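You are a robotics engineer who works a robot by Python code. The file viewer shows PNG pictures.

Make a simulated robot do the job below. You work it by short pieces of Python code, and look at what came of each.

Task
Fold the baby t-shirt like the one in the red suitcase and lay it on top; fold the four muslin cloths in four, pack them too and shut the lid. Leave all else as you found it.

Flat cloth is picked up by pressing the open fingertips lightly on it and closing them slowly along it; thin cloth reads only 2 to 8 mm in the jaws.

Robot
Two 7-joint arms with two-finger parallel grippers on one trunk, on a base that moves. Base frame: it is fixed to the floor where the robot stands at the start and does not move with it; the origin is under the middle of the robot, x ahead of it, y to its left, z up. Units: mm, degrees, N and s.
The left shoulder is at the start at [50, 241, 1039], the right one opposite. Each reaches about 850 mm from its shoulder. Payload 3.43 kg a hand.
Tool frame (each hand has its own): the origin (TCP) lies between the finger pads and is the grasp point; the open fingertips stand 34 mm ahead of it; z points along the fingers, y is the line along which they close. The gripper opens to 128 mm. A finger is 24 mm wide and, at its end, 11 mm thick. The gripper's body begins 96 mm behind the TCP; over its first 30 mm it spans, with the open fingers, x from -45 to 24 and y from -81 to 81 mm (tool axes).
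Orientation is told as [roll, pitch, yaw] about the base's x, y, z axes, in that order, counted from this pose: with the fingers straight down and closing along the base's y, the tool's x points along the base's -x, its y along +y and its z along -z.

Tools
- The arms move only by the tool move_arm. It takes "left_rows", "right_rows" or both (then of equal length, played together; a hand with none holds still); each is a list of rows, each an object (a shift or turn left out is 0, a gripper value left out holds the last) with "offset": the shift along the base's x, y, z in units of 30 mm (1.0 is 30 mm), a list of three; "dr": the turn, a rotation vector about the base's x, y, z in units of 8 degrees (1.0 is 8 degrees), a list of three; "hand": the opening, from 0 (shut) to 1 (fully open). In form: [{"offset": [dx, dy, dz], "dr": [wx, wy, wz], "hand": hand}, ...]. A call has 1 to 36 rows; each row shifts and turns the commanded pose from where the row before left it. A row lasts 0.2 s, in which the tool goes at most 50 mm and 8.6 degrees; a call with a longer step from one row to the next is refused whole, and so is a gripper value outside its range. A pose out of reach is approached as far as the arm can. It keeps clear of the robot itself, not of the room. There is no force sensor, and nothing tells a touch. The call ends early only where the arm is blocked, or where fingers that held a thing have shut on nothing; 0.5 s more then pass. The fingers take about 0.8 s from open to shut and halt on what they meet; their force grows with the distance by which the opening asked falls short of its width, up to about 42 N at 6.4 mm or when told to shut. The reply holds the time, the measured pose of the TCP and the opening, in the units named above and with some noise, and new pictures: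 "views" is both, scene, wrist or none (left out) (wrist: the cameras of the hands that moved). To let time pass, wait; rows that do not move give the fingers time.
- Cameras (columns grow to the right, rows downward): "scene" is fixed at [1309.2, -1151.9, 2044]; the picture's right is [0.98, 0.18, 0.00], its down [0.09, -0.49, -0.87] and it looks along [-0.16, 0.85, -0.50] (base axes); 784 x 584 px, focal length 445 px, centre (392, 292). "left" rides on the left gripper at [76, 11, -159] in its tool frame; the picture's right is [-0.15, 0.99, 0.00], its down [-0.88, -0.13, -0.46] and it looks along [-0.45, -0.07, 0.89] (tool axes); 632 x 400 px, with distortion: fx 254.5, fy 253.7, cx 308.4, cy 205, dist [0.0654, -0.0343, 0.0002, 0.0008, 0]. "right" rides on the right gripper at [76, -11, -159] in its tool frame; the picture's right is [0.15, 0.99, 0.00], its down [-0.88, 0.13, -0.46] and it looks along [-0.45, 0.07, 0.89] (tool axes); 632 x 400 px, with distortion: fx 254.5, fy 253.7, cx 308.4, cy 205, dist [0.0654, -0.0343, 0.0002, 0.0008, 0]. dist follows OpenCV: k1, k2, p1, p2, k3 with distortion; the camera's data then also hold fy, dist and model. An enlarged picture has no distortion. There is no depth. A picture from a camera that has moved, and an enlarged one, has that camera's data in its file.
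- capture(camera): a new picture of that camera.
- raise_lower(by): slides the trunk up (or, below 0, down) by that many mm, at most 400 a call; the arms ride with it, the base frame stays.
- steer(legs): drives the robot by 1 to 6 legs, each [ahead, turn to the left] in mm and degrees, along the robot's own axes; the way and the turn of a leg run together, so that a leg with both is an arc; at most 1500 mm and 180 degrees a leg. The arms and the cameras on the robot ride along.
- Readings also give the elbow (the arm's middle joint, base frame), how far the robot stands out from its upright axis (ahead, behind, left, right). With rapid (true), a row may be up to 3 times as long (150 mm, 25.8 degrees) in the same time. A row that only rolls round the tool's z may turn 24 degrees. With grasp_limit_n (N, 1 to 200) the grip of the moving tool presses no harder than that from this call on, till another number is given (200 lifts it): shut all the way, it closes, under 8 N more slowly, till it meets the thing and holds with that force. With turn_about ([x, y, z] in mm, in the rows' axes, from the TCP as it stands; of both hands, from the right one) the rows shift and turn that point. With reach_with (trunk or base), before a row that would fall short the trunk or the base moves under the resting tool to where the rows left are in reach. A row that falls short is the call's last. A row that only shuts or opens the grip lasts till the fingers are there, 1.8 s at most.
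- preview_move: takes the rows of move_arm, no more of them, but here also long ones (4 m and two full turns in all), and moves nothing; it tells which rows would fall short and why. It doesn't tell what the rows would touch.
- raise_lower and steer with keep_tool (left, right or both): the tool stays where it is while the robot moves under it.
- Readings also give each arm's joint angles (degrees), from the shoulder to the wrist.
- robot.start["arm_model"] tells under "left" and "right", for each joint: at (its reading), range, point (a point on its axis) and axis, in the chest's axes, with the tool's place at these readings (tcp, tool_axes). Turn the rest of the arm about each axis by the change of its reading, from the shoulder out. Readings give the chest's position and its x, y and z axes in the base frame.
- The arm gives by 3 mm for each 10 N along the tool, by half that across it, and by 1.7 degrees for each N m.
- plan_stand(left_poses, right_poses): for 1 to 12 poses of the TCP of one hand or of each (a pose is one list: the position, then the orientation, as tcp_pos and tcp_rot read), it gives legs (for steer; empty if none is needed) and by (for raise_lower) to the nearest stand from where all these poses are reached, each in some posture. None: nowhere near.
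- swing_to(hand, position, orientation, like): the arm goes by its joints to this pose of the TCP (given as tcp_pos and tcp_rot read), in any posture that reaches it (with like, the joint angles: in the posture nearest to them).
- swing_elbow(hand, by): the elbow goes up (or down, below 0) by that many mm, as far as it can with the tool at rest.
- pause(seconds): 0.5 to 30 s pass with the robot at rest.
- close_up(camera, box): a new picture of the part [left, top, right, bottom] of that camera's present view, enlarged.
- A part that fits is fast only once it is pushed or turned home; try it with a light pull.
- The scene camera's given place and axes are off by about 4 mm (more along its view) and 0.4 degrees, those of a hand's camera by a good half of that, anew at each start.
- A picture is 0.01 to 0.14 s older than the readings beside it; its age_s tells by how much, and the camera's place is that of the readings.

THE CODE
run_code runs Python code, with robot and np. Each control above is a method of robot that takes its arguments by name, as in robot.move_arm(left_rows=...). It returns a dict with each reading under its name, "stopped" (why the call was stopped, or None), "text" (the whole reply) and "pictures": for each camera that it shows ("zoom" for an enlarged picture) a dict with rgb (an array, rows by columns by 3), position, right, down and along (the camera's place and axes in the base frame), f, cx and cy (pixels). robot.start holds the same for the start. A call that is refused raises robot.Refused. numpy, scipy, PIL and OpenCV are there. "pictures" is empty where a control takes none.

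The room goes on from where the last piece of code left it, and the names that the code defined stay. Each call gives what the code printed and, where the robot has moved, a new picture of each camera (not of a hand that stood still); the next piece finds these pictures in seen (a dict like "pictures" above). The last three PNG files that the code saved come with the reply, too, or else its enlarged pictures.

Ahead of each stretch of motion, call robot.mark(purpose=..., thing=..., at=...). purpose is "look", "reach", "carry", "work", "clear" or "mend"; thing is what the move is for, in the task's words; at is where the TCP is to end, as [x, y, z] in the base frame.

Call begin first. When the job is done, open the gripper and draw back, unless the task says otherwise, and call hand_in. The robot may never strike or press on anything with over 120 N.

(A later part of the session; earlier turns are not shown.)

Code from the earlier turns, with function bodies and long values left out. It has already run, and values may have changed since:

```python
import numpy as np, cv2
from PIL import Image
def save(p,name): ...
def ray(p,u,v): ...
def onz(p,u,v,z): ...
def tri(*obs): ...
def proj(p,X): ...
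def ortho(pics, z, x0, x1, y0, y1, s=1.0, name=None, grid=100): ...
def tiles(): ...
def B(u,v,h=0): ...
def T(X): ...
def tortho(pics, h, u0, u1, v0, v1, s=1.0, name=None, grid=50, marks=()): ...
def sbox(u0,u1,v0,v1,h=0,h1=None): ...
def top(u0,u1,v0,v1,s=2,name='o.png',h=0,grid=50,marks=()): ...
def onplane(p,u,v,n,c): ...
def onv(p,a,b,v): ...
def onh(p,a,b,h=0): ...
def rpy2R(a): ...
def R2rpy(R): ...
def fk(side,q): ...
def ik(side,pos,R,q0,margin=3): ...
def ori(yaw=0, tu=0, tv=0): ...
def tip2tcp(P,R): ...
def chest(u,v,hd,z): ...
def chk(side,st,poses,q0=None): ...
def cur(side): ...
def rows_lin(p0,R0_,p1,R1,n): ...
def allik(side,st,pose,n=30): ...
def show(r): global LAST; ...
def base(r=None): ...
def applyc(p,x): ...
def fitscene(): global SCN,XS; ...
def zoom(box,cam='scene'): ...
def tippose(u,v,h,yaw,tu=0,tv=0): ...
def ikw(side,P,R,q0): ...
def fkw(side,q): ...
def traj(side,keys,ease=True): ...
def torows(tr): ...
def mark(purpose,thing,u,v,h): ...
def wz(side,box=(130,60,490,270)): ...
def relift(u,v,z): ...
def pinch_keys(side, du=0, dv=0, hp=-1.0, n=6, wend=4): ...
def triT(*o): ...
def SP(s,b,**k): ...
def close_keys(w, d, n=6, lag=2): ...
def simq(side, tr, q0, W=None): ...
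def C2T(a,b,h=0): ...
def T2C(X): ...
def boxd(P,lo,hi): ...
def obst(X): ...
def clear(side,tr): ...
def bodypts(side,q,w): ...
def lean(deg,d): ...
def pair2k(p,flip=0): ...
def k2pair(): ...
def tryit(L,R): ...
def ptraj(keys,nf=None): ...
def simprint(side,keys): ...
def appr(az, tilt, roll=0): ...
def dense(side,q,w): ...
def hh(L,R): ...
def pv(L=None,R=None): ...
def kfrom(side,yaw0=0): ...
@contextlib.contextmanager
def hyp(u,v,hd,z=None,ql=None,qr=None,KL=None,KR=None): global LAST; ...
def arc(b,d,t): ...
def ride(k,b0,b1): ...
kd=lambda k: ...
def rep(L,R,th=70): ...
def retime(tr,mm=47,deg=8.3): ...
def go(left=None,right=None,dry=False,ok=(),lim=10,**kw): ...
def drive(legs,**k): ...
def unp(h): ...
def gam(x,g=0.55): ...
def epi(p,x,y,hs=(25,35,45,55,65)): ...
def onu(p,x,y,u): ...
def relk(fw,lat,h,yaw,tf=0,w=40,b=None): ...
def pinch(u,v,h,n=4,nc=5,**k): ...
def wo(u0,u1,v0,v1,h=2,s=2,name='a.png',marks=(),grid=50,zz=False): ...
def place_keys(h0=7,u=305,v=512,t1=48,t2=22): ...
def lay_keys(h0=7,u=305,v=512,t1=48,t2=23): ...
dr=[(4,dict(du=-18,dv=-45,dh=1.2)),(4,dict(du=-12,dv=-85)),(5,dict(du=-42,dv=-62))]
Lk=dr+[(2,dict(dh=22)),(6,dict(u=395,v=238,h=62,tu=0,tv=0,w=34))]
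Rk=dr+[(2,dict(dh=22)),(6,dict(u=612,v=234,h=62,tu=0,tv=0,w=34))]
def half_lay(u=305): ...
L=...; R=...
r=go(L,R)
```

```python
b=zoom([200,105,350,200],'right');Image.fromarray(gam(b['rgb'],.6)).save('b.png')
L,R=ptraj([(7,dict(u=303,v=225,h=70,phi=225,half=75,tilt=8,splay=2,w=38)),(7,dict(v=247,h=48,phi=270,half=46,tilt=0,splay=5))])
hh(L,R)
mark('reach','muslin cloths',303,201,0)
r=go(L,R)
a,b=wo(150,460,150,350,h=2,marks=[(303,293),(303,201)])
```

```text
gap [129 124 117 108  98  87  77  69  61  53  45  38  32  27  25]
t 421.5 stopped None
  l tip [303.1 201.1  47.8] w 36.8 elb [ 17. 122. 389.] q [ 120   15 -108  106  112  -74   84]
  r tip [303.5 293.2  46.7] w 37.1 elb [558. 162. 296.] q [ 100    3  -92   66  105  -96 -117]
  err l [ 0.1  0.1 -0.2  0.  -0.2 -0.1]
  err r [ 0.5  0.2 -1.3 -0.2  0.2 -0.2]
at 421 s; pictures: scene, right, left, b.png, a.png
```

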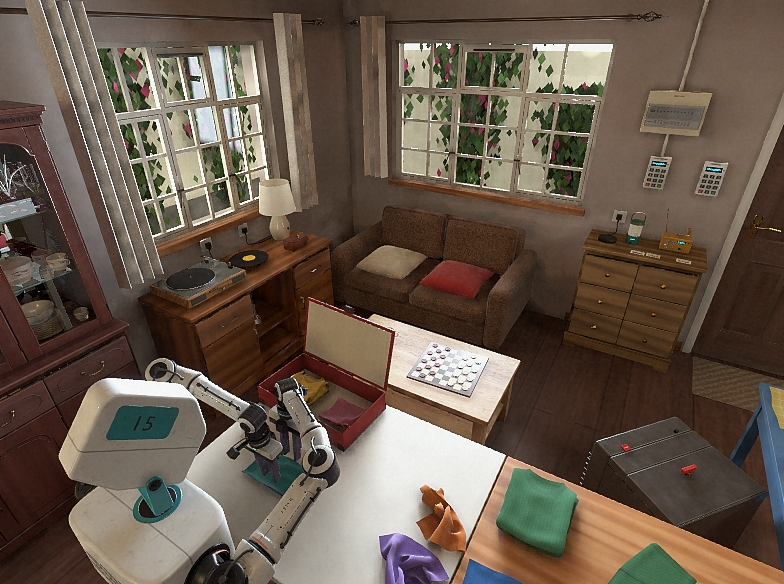

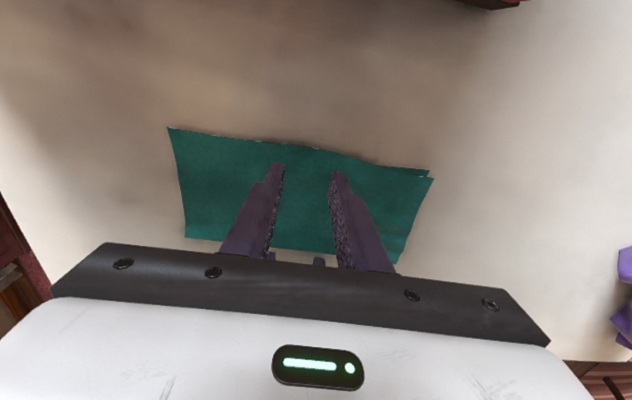

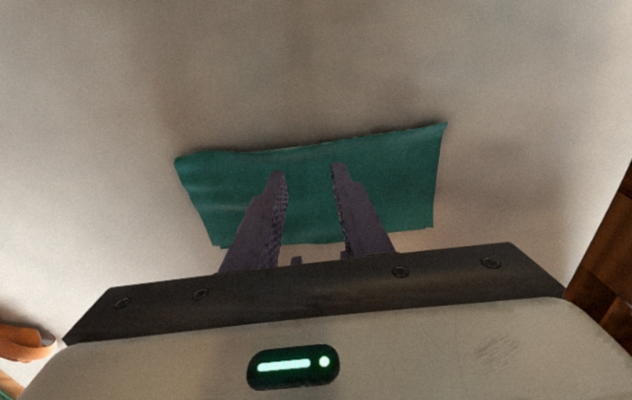

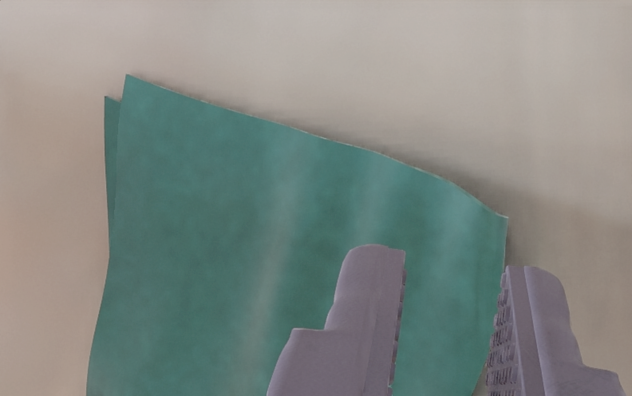

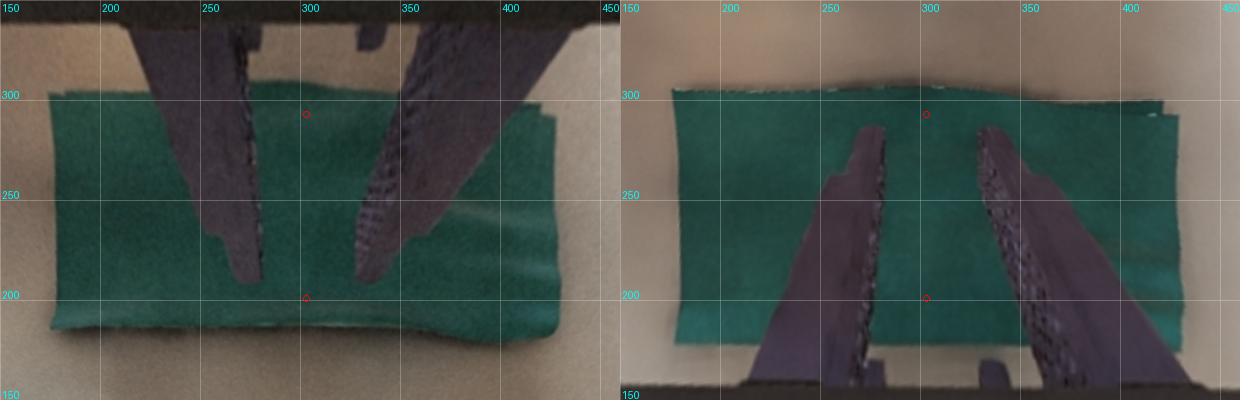

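```python
r=go(pinch(302,202,-0.2,n=3,yaw=89),pinch(303,292,-0.2,n=3,yaw=269))
assert min(r['left_gripper_width'],r['right_gripper_width'])>1
def carry_keys(sg,u=305):
    return [(4,dict(dv=10,h=100,dphi=12*sg)),(9,dict(u=u,v=400,h=212,phi=176.5-8.5*sg,tilt=22))]
L2,R2=ptraj(carry_keys(-1,308)+lay_keys(h0=16,u=308,v=511))
go(L2,R2,dry=True)
mark('carry','muslin cloths',306,511,30)
r=go(L2[:24],R2[:24])
a=zoom([160,60,460,260],'left');b=zoom([160,60,460,260],'right')
Image.fromarray(np.vstack([a['rgb'],b['rgb']])).save('b.png')
s=zoom([290,350,400,450]);Image.fromarray(s['rgb']).save('c.png')
```

```text
t 426.1 stopped None
  l tip [303.1 201.5   2.9] w 2.0 elb [ 20. 134. 366.] q [ 116   14 -111  107  106  -70   86]
  r tip [303.  292.2   2.9] w 2.3 elb [564. 165. 275.] q [  97    4  -94   68  102  -91 -115]
  err l [ 1.1 -0.5  2.6 -0.1  0.1 -0. ]
  err r [-0.   0.2  2.6  0.  -0.1  0.4]
left clearance {'wall': (22, 'finger', 37), 'handle': (39, 'finger', 37)} end q [106.   8. -96.  48.  94. -76. -52.] elb [ 54. 155. 320.] ikerr 0
right clearance {'wall': (22, 'finger', 37)} end q [106.   3. -98.  46.  94. -77. -43.] elb [555. 154. 324.] ikerr 0
left rows 43 max step 36 mm 8.0 deg
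right rows 43 max step 33 mm 8.1 deg
PREVIEW: every row is in reach
t 431.7 stopped None
  l tip [267.7 625.1 143.4] w 2.0 elb [ 93. 163. 295.] q [101   1 -99  33  82 -50 -55]
  r tip [357.4 620.6 143.5] w 2.3 elb [512. 158. 296.] q [ 101   -5 -102   28   78  -53  -45]
  err l [ 0.6 -0.7 -0.6 -0.2  0.2 -0.1]
  err r [ 0.5  0.3 -0.5 -0.2 -0.1  0. ]
at 433 s; pictures: scene, right, left, b.png, c.png
```

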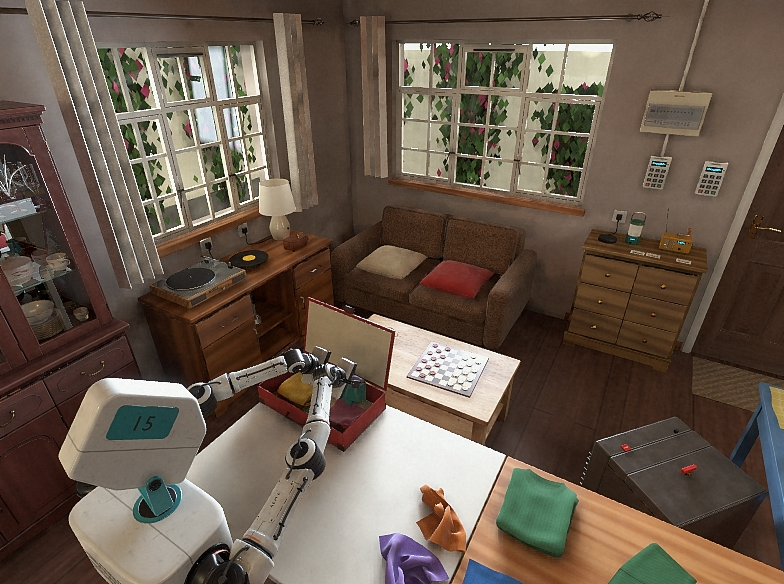

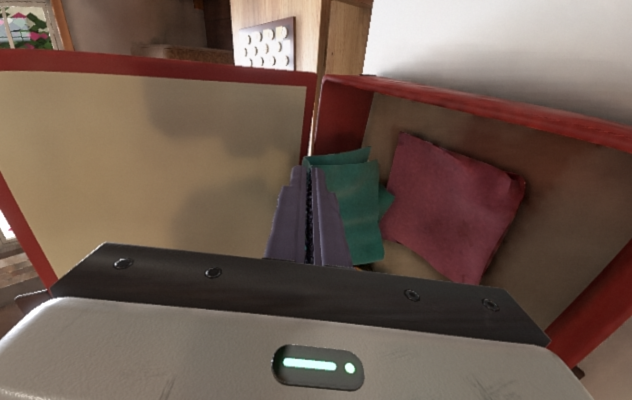

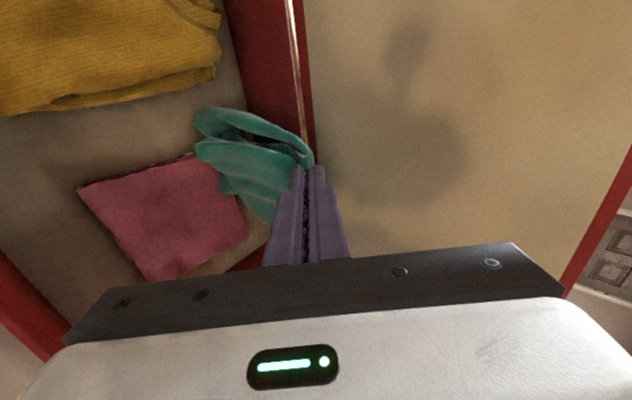

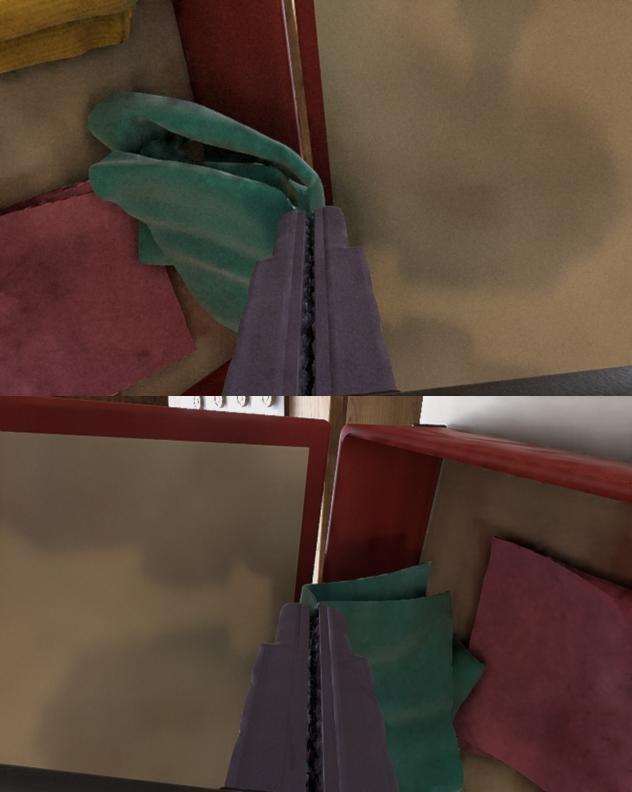

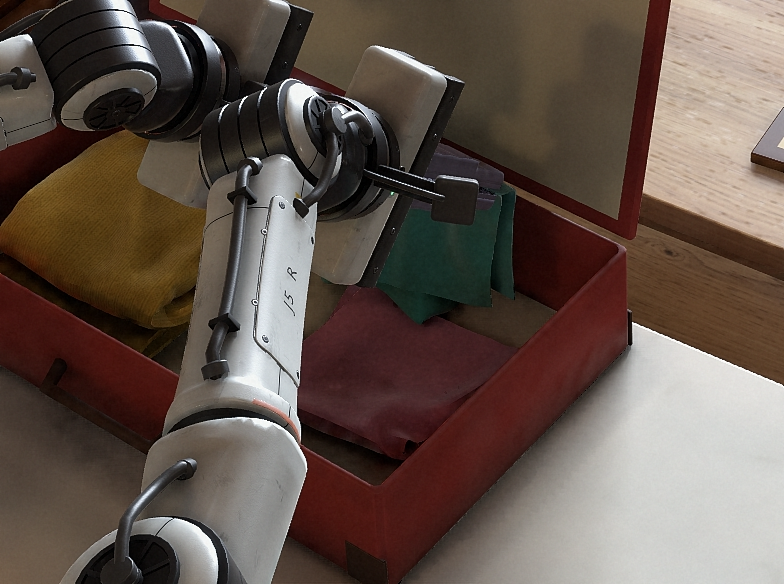

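```python
a=zoom([180,90,340,230],'left');b=zoom([280,130,440,275],'right')
Image.fromarray(gam(np.vstack([a['rgb'],b['rgb']]),.6)).save('b.png')
s=zoom([335,370,385,410]);Image.fromarray(gam(s['rgb'],.6)).save('c.png')
```

```text
at 433 s; pictures: b.png, c.png
```

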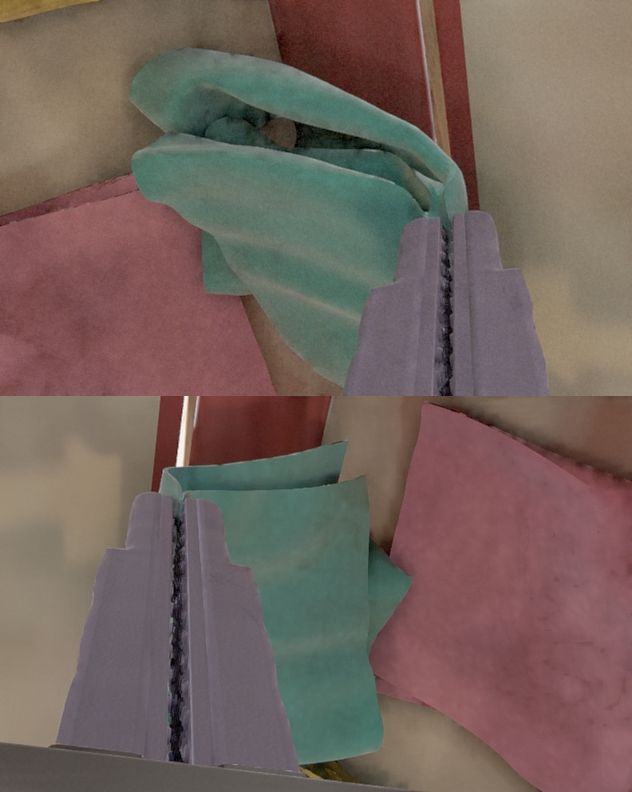

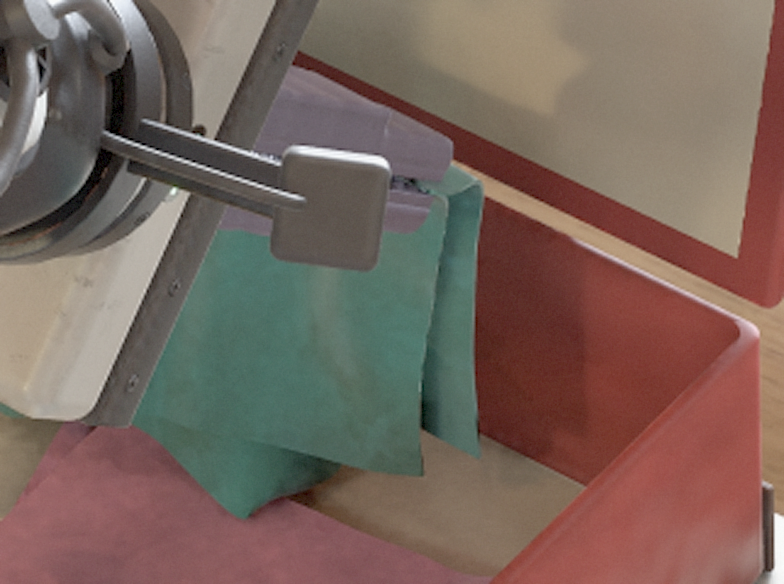

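```python
L,R=ptraj([(4,dict(v=590,h=215,tilt=44)),(6,dict(u=315,v=420,h=245,tilt=24,phi=180)),(5,dict(u=318,v=335,h=140,tilt=20)),(3,dict(v=300,h=104,tilt=20)),(4,dict(v=245,h=52,tilt=20)),(4,dict(v=196,h=14,tilt=20)),(2,dict(w=18,h=17)),(1,dict(dh=1)),(4,dict(v=215,h=85,tilt=8,half=60))])
go(L,R,dry=True)
mark('mend','muslin cloths',318,196,14)
r=go(L,R)
a,b=wo(200,440,150,380,h=4,s=2.5)
```

```text
left clearance {} end q [113.  30. -94. 112. 104. -83.  -8.] elb [-59. 114. 347.] ikerr 0
right clearance {} end q [112.  29. -93. 112. 103. -84.  -8.] elb [696. 115. 344.] ikerr 0
left rows 33 max step 33 mm 4.3 deg
right rows 33 max step 32 mm 4.3 deg
PREVIEW: every row is in reach
t 440.0 stopped None
  l tip [258.3 214.4  85.2] w 18.0 elb [-59. 112. 354.] q [114  30 -96 112 105 -82  -8]
  r tip [378.  215.6  85. ] w 18.0 elb [695. 114. 351.] q [114  29 -95 111 105 -82  -8]
  err l [ 0.3 -0.6  0.2  0.   0.  -0.1]
  err r [-0.   0.6  0.  -0.1 -0.1 -0.3]
at 440 s; pictures: scene, right, left, a.png
```

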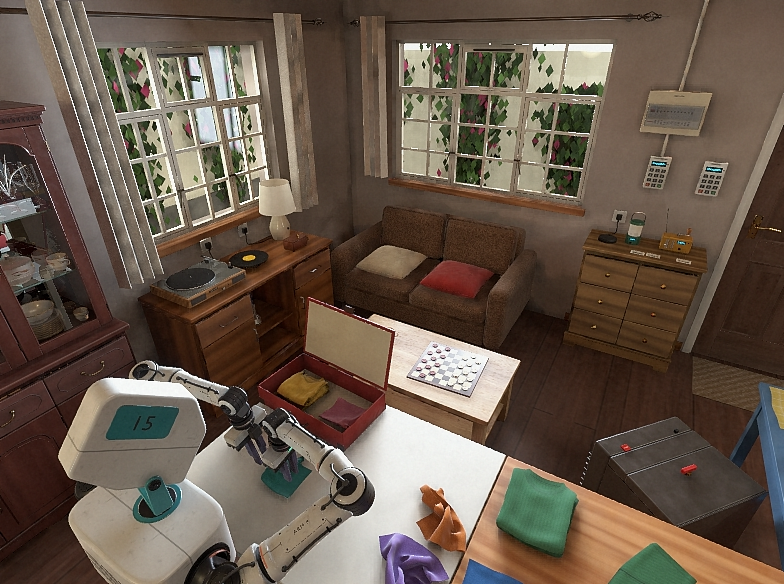

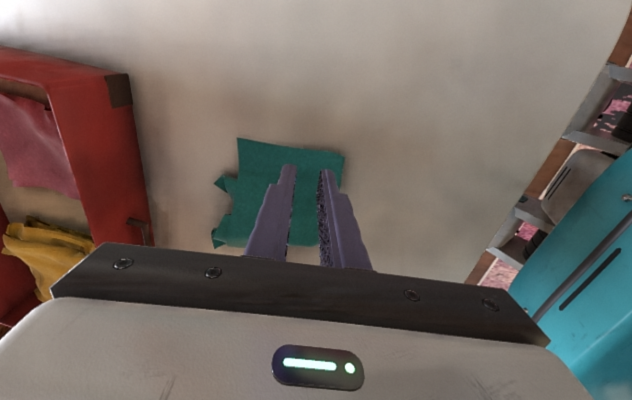

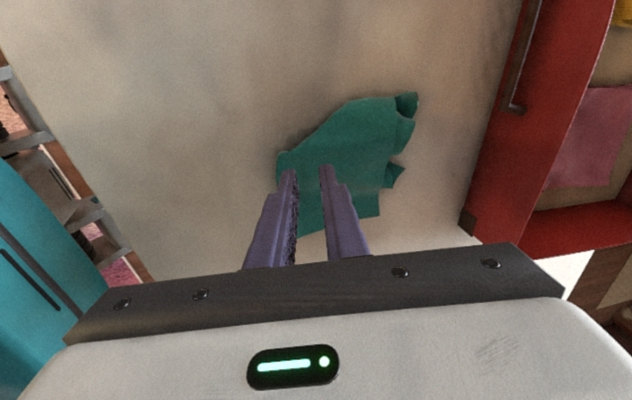

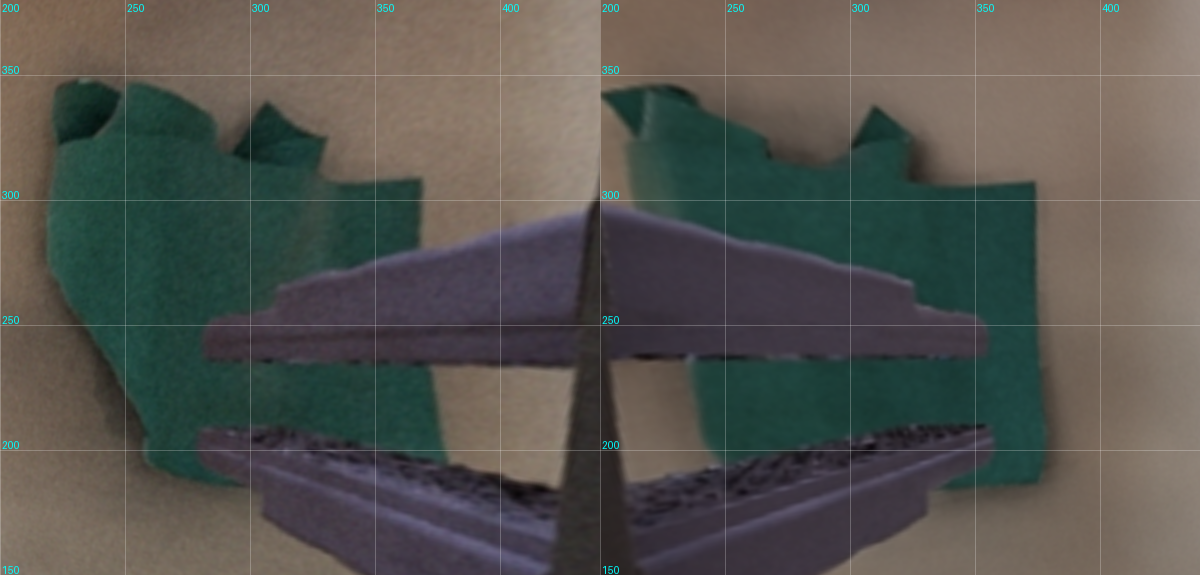

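```python
a=zoom([290,80,450,250],'left');b=zoom([200,120,360,220],'right')
Image.fromarray(gam(np.vstack([a['rgb'],b['rgb']]),.5)).save('b.png')
s=zoom([250,450,320,505]);Image.fromarray(gam(s['rgb'],.6)).save('c.png')
```

```text
at 440 s; pictures: b.png, c.png
```

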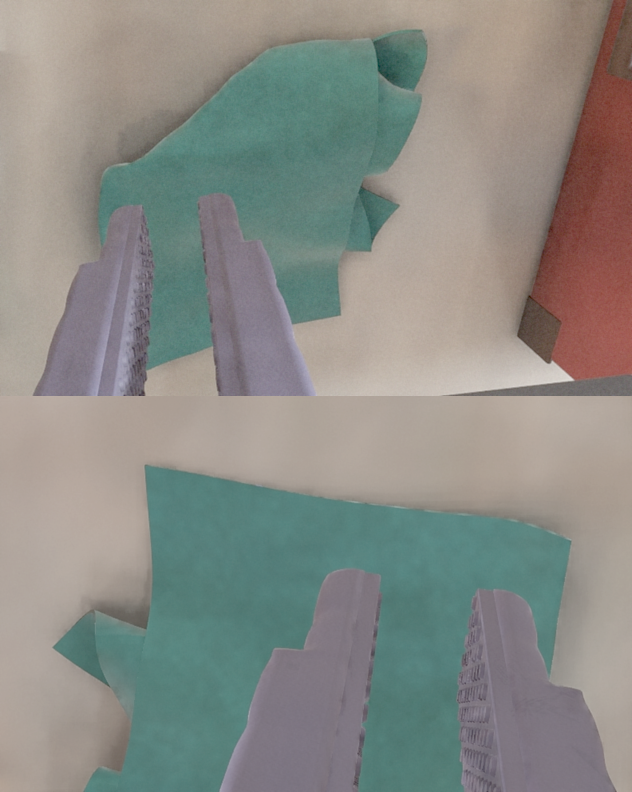

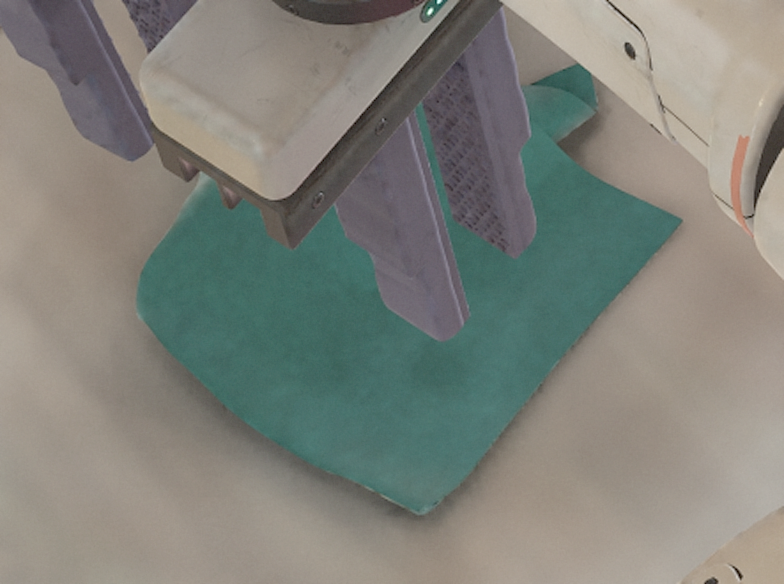

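```python
print(triT((b,146,69),(a,341,316)),triT((b,53,252),(a,399,205)),triT((b,95,215),(a,372,251)))
Rk=[(6,dict(u=368,v=303,h=30,yaw=225,tu=0,tv=0,w=18)),(3,dict(h=-0.6)),(1,dict(dh=0))]+close_keys(18,[-2,2],n=3,lag=1)
Lk=[(9,dict(u=215,v=250,h=85,tu=6,tv=4,w=22))]
go(Lk,Rk,dry=True);hh(Lk,Rk)
```

```text
(array([372.6, 309.9,  -0.5]), [0.9, 0.9]) (array([307.7, 340.2,   1.2]), [0.6, 0.6]) (array([327.7, 322.7,   8.4]), [0.9, 0.9])
left clearance {} end q [112.  35. -96. 104. 107. -85. -22.] elb [-85. 103. 337.] ikerr 0
right clearance {} end q [100.  16. -99.  81. 100. -86. -71.] elb [626. 155. 290.] ikerr 0
left rows 16 max step 8 mm 0.6 deg
right rows 16 max step 19 mm 8.1 deg
PREVIEW: every row is in reach
gap [53 51 52 54 59 65 69 75 83 85 85 85 85 84 84 84]
at 440 s; pictures: scene
```

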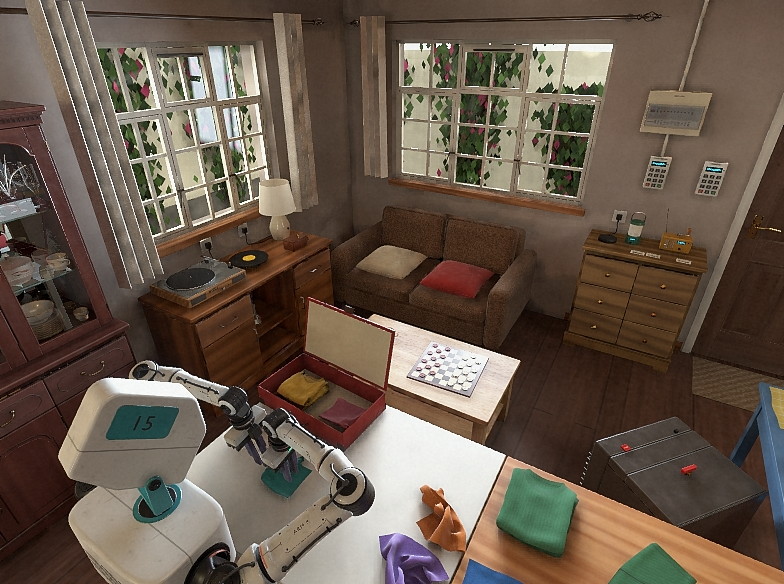

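```python
Rk=[(6,dict(u=366.5,v=304,h=30,yaw=225,tu=0,tv=0,w=20)),(3,dict(h=-1.2)),(1,dict(dh=0)),(3,dict(w=0,dh=.3)),(2,dict(dh=.1))]
mark('mend','muslin cloths',366,304,0)
r=go(Lk,Rk)
Rk=[(3,dict(u=375,v=292,h=45,yaw=220)),(5,dict(u=420,v=235,h=100,yaw=195))]
r=go(None,Rk)
a=zoom([270,60,470,260],'left');b=zoom([200,100,440,260],'right')
Image.fromarray(gam(np.vstack([a['rgb'],b['rgb']]),.5)).save('b.png')
s=zoom([240,440,330,510]);Image.fromarray(gam(s['rgb'],.6)).save('c.png')
```

```text
t 444.3 stopped None
  l tip [215.3 249.3  84.7] w 20.9 elb [-86. 104. 335.] q [111  36 -96 105 107 -85 -21]
  r tip [365.6 305.7   2. ] w 0.0 elb [627. 155. 291.] q [100  16 -99  81 101 -85 -71]
  err l [ 0.3 -0.7 -0.3  0.2 -0.   0.3]
  err r [-0.9  1.7  2.8 -0.  -0.4  0.2]
t 446.4 stopped None
  l tip [215.4 249.6  84.5] w 20.9 elb [-86. 104. 335.] q [111  36 -96 105 107 -85 -21]
  r tip [420.3 235.2  99. ] w 0.0 elb [694. 115. 346.] q [113  29 -95 100 110 -93 -35]
  err r [ 0.3  0.2 -1.  -0.   0.2 -0. ]
at 446 s; pictures: scene, right, left, b.png, c.png
```

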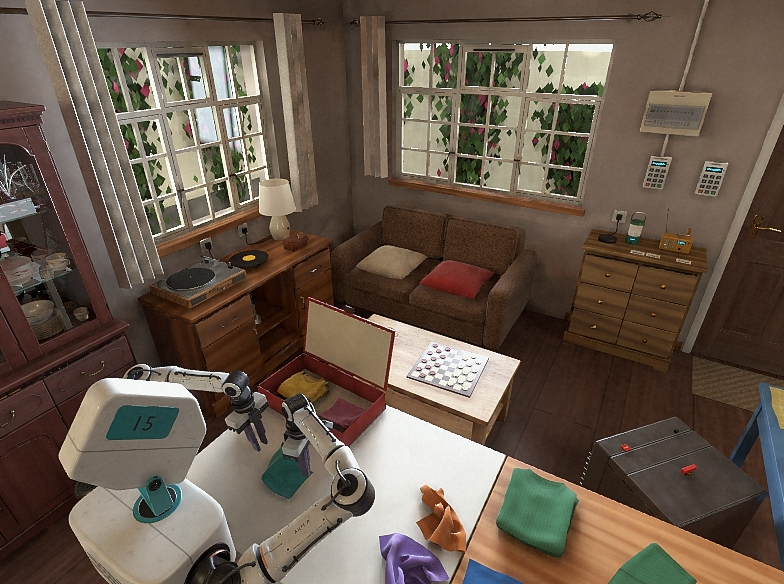

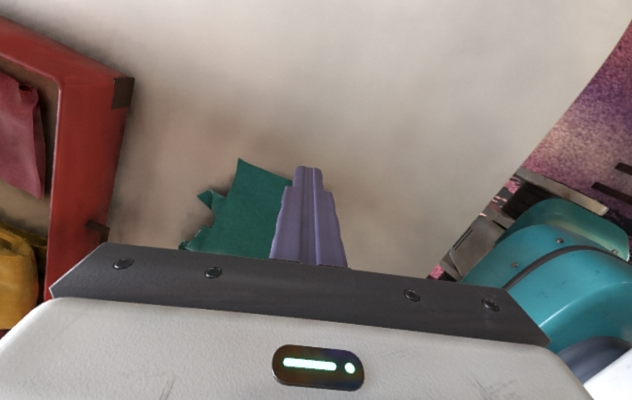

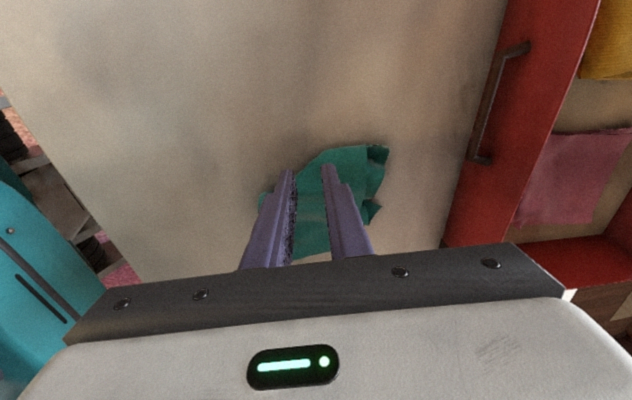

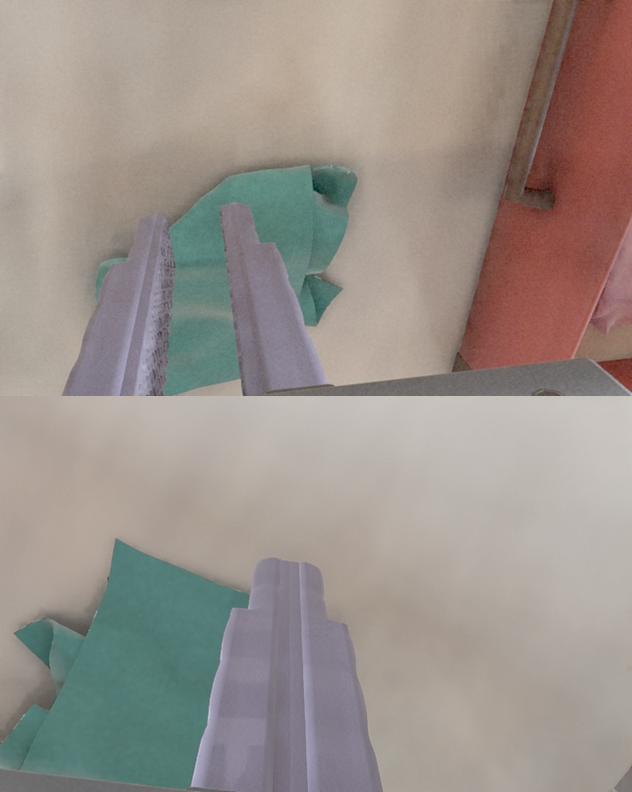

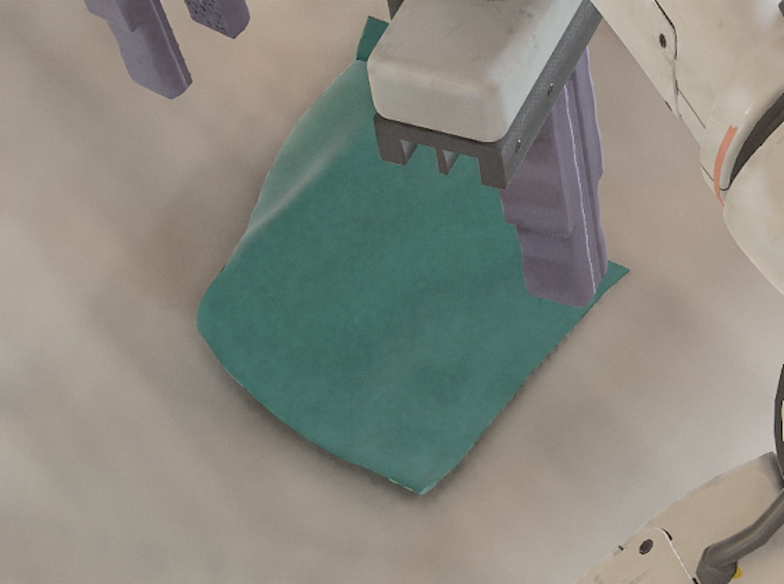

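```python
a,b=wo(200,440,150,380,h=2,s=2.5)
Lk=[(6,dict(u=280,v=185,h=80,yaw=45,tu=4,tv=6,w=34)),(6,dict(u=355,v=204,h=48,yaw=90,tu=0,tv=10))]
Rk=[(6,dict(u=400,v=290,h=80,yaw=235,w=34)),(6,dict(u=351,v=293,h=48,yaw=270,tu=0,tv=0))]
go(Lk,Rk,dry=True);hh(Lk,Rk)
```

```text
left clearance {} end q [ 119.    6. -105.  102.  107.  -74.   91.] elb [ 65. 130. 388.] ikerr 0
right clearance {} end q [ 102.   14.  -92.   81.  101.  -92. -114.] elb [618. 155. 302.] ikerr 0
left rows 13 max step 18 mm 7.9 deg
right rows 13 max step 13 mm 7.1 deg
PREVIEW: every row is in reach
gap [124 118 108 100  94  89  82  68  51  38  29  25  23]
at 446 s; pictures: scene, a.png
```

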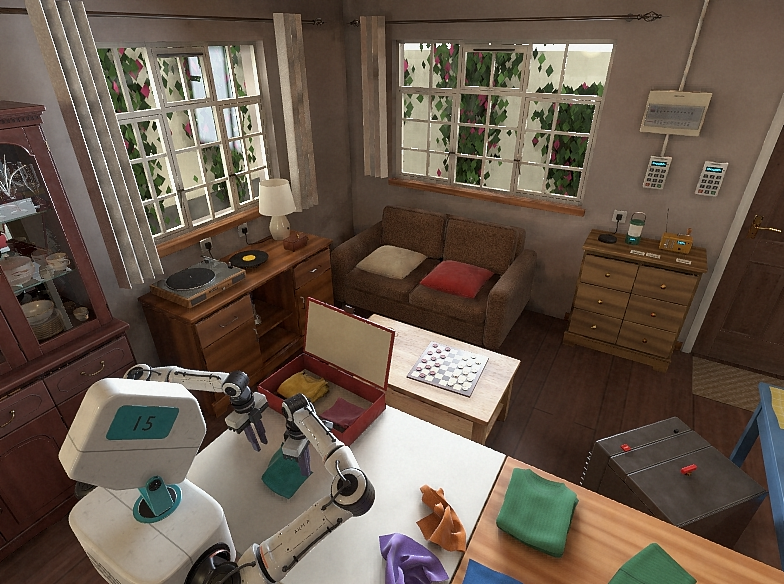

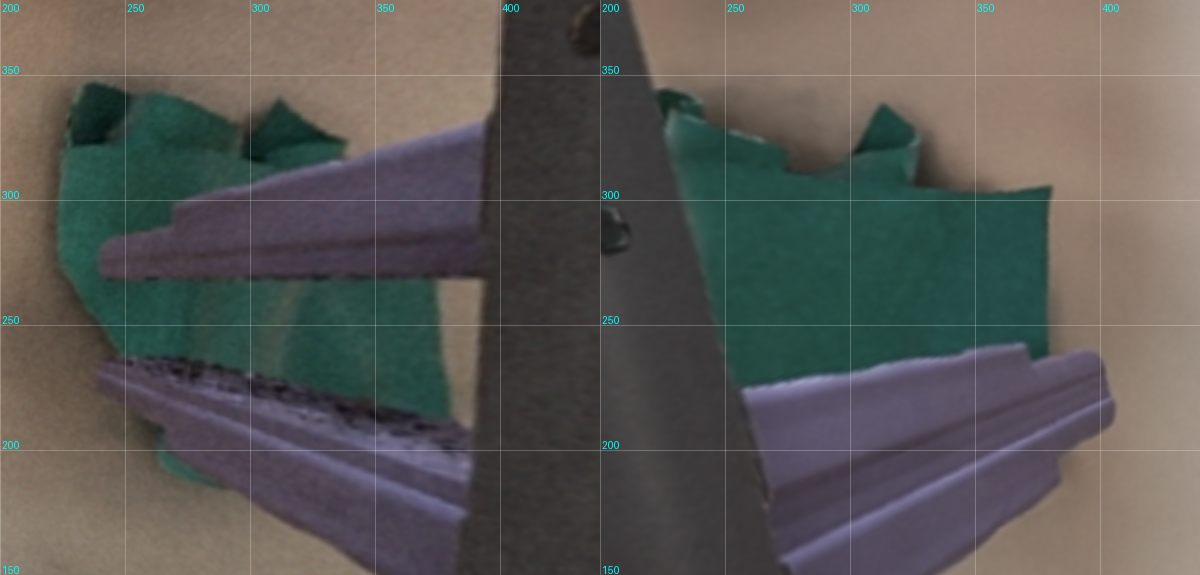

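```python
Lk=[(6,dict(u=280,v=185,h=80,yaw=45,tu=4,tv=6,w=34)),(6,dict(u=357,v=201,h=40,yaw=90,tu=0,tv=11))]+pinch(357,201,1.0,n=2)
Rk=[(6,dict(u=400,v=285,h=80,yaw=235,w=34)),(6,dict(u=355,v=287,h=40,yaw=270,tu=0,tv=0))]+pinch(355,287,-1.3,n=2)
hh(Lk,Rk)
mark('mend','muslin cloths',355,287,0)
r=go(Lk,Rk)
a=zoom([200,90,420,230],'left');b=zoom([200,90,420,230],'right')
Image.fromarray(gam(np.vstack([a['rgb'],b['rgb']]),.5)).save('b.png')
```

```text
gap [124 118 108  99  92  87  78  63  46  33  26  23  23  23  23  23  23  23
  23  23  23  23  23  23  23]
t 453.3 stopped None
  l tip [357.5 200.9   4.2] w 2.3 elb [ 75. 138. 373.] q [ 117    4 -110  104  101  -69   95]
  r tip [353.9 287.3   2.7] w 2.6 elb [626. 158. 280.] q [  98   16  -95   84   98  -88 -112]
  err l [ 0.5 -0.1  2.7 -0.2  0.   0.1]
  err r [-1.1  0.3  3.5 -0.2 -0.1  0.2]
at 453 s; pictures: scene, right, left, b.png
```

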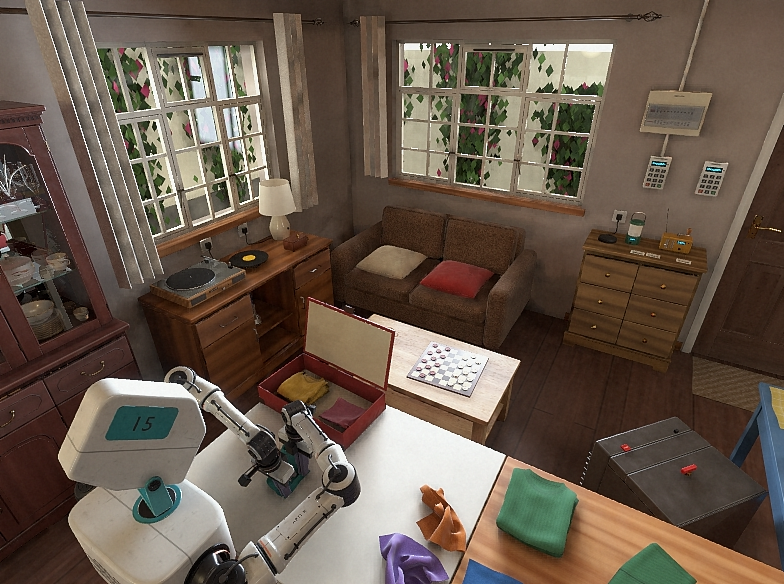

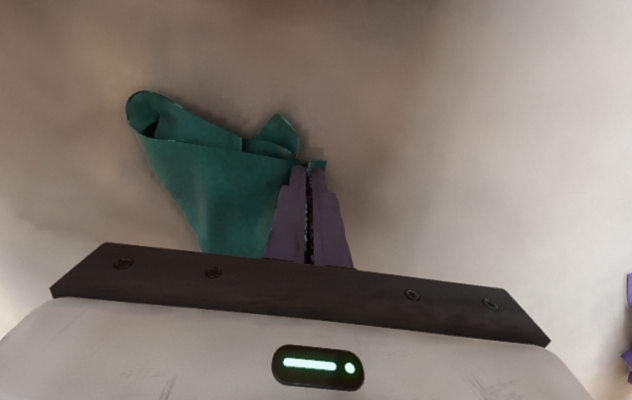

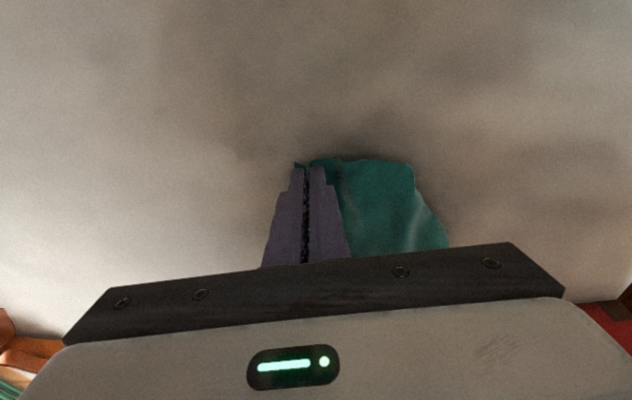

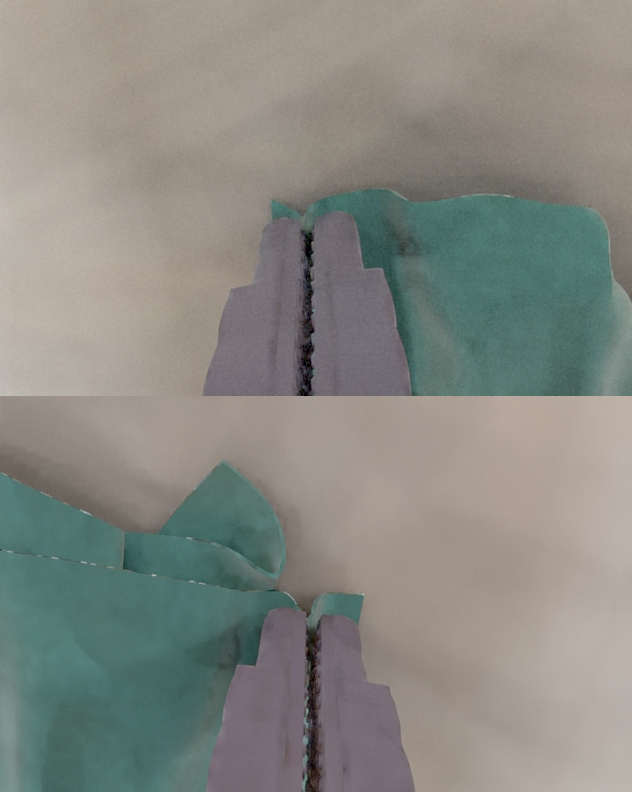

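```python
L,R=ptraj([(4,dict(u=345,v=250,h=70,phi=262)),(11,dict(u=320,v=335,h=275,phi=180,tilt=18,splay=5))])
hh(L,R)
r=go(L,R)
a=zoom([200,70,440,230],'left');b=zoom([200,70,440,230],'right')
Image.fromarray(gam(np.vstack([a['rgb'],b['rgb']]),.5)).save('b.png')
s=zoom([240,370,370,500]);Image.fromarray(gam(s['rgb'],.6)).save('c.png')
```

```text
gap [23 23 23 23 22 22 21 21 21 20 20 19 19 18 18 18]
t 456.9 stopped None
  l tip [277.7 335.1 274.9] w 2.3 elb [ 16. 107. 415.] q [125  15 -87  71 106 -97 -31]
  r tip [363.1 335.2 274.2] w 2.3 elb [622. 101. 421.] q [126  15 -90  71 108 -96 -32]
  err l [ 0.7  0.1 -0.1 -0.1  0.   0.3]
  err r [ 0.1  0.2 -0.8 -0.2  0.3  0.1]
at 459 s; pictures: scene, right, left, b.png, c.png
```

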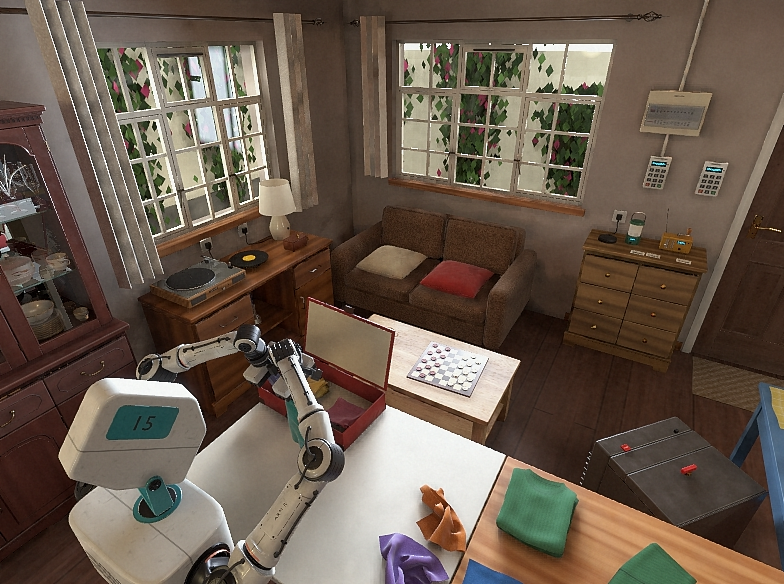

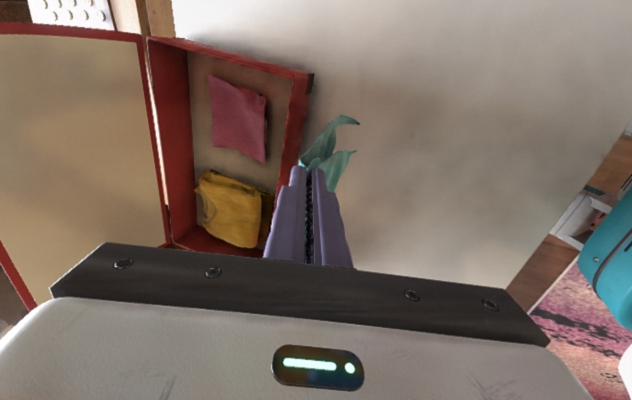

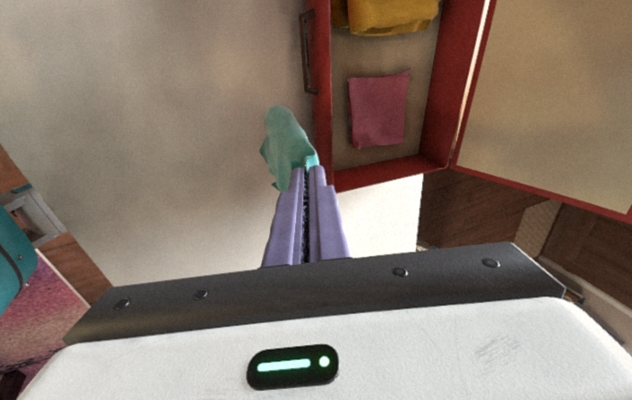

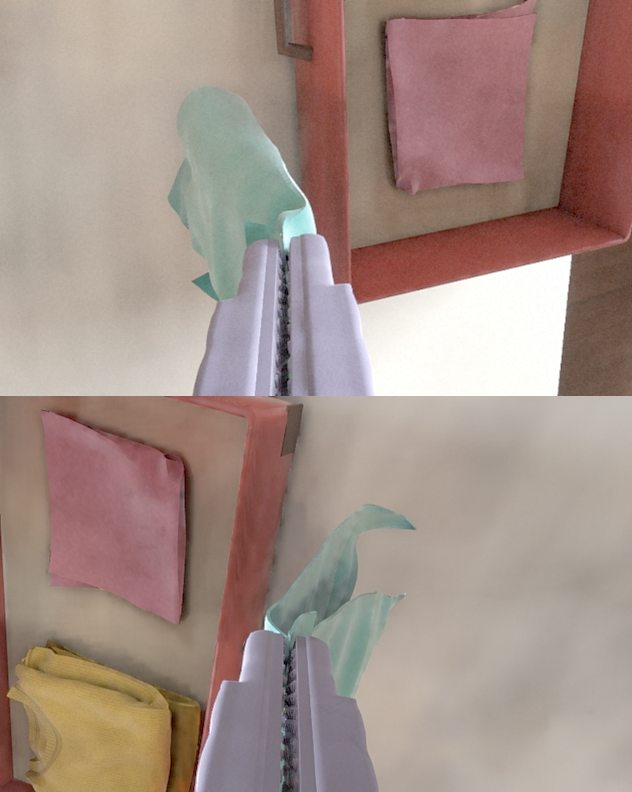

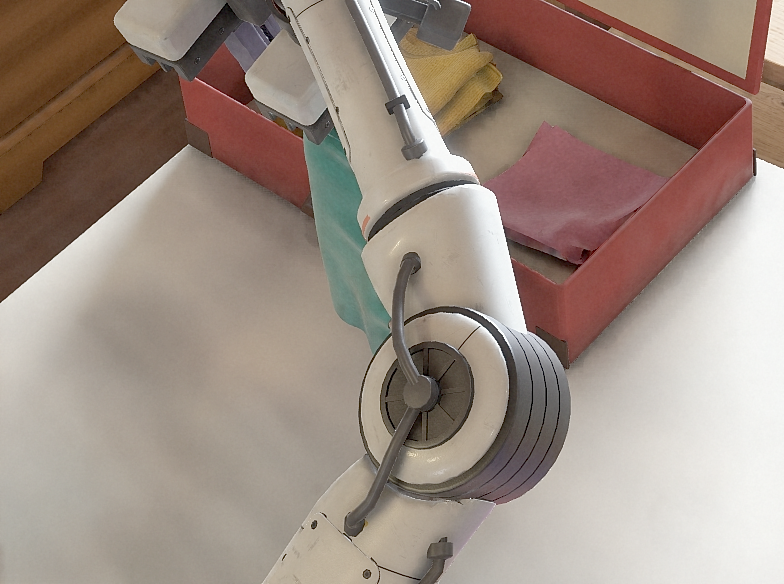

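```python
a=zoom([240,95,350,200],'left');b=zoom([275,105,385,200],'right')
Image.fromarray(gam(np.vstack([a['rgb'],b['rgb']]),1.3)).resize((948,1188)).save('b.png')
```

```text
at 459 s; pictures: b.png
```

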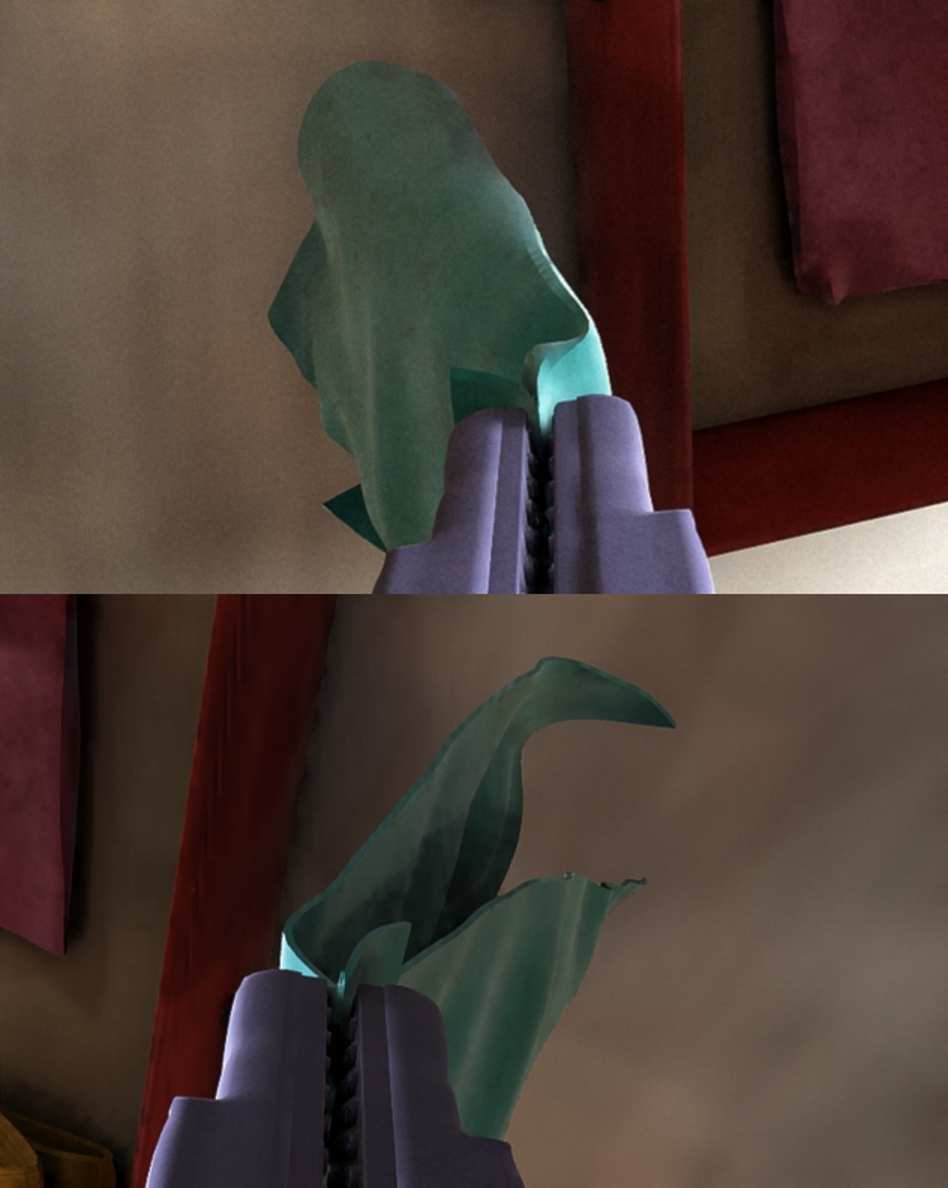

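```python
f=1/1.5
print('D',triT((b,676*f,(727-594)*f),(a,324*f,504*f)))
print('C?',triT((b,645*f,(880-594)*f),(a,268*f,317*f)))
for nm_,(x,y) in (('kink',(567,876)),('C',(645,880)),('edge0',(405,965))):
    print(nm_,[onh(b,x*f,(y-594)*f,h).round() for h in (250,200,150,100,40)])
s=zoom([270,385,330,460]);Image.fromarray(gam(s['rgb'],.8)).save('c.png')
```

```text
D (array([368.6, 322.8,  70.7]), [1.1, 1.1])
C? (array([321.4, 323.4,  38.7]), [0.5, 0.5])
kink [array([388., 315., 250.]), array([371., 321., 200.]), array([355., 328., 150.]), array([338., 335., 100.]), array([318., 343.,  40.])]
C [array([390., 305., 250.]), array([374., 309., 200.]), array([358., 313., 150.]), array([341., 318., 100.]), array([322., 323.,  40.])]
edge0 [array([370., 334., 250.]), array([349., 346., 200.]), array([328., 357., 150.]), array([307., 369., 100.]), array([282., 383.,  40.])]
at 459 s; pictures: c.png
```

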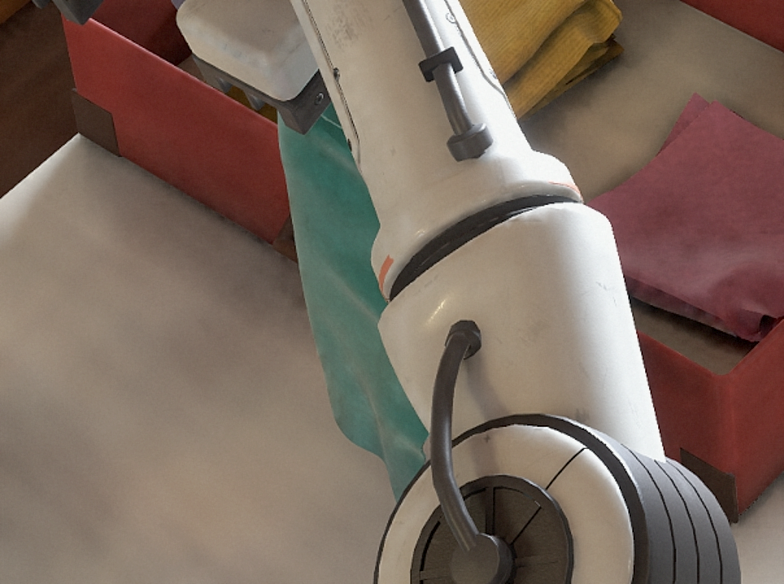

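```python
L,R=ptraj([(11,dict(u=170,v=262,h=262,phi=270,tilt=0)),(3,dict(u=195,h=222)),(5,dict(u=300,h=115)),(5,dict(u=400,h=12,tilt=4))])
go(L,R,dry=True);hh(L,R)
mark('mend','muslin cloths',400,305,12)
r=go(L,R)
a,b=wo(130,460,140,380,h=3,s=1.9)
s=zoom([215,420,335,510]);Image.fromarray(gam(s['rgb'],.8)).save('c.png')
```

```text
left clearance {} end q [ 114.   -7. -108.   83.  111.  -77.   84.] elb [133. 140. 357.] ikerr 0
right clearance {} end q [  90.   22.  -82.   80.   95.  -97. -122.] elb [658. 151. 241.] ikerr 64
left rows 26 max step 36 mm 8.1 deg
right rows 26 max step 36 mm 8.2 deg
PREVIEW: right hand would fall short: row 7, 8, 9, 10, 11, 12, 13 (row 7: the arm would meet the robot's body; short by 9.0 mm and 4.0 degrees; another posture of the arm reaches the last pose; with reach_with the robot looks for a place from which the rows are in reach)
gap [18 18 18 18 18 19 47 54 58 67 65 65 68 72 73  9  7 13 18 19 19 19 19 19
 19]
PREVIEW: right hand would fall short: row 7, 8, 9, 10, 11, 12, 13 (row 7: the arm would meet the robot's body; short by 9.0 mm and 4.0 degrees; another posture of the arm reaches the last pose; with reach_with the robot looks for a place from which the rows are in reach)
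Traceback (most recent call last):
  File "code178", line 4, in <module>
    r=go(L,R)
  File "code122", line 17, in go
    return _go(**tr,dry=dry,**kw)
  File "code17", line 42, in go
    if not dry: raise RuntimeError('not in reach')
                ^^^^^^^^^^^^^^^^^^^^^^^^^^^^^^^^^^
RuntimeError: not in reach
at 459 s; pictures: scene
```

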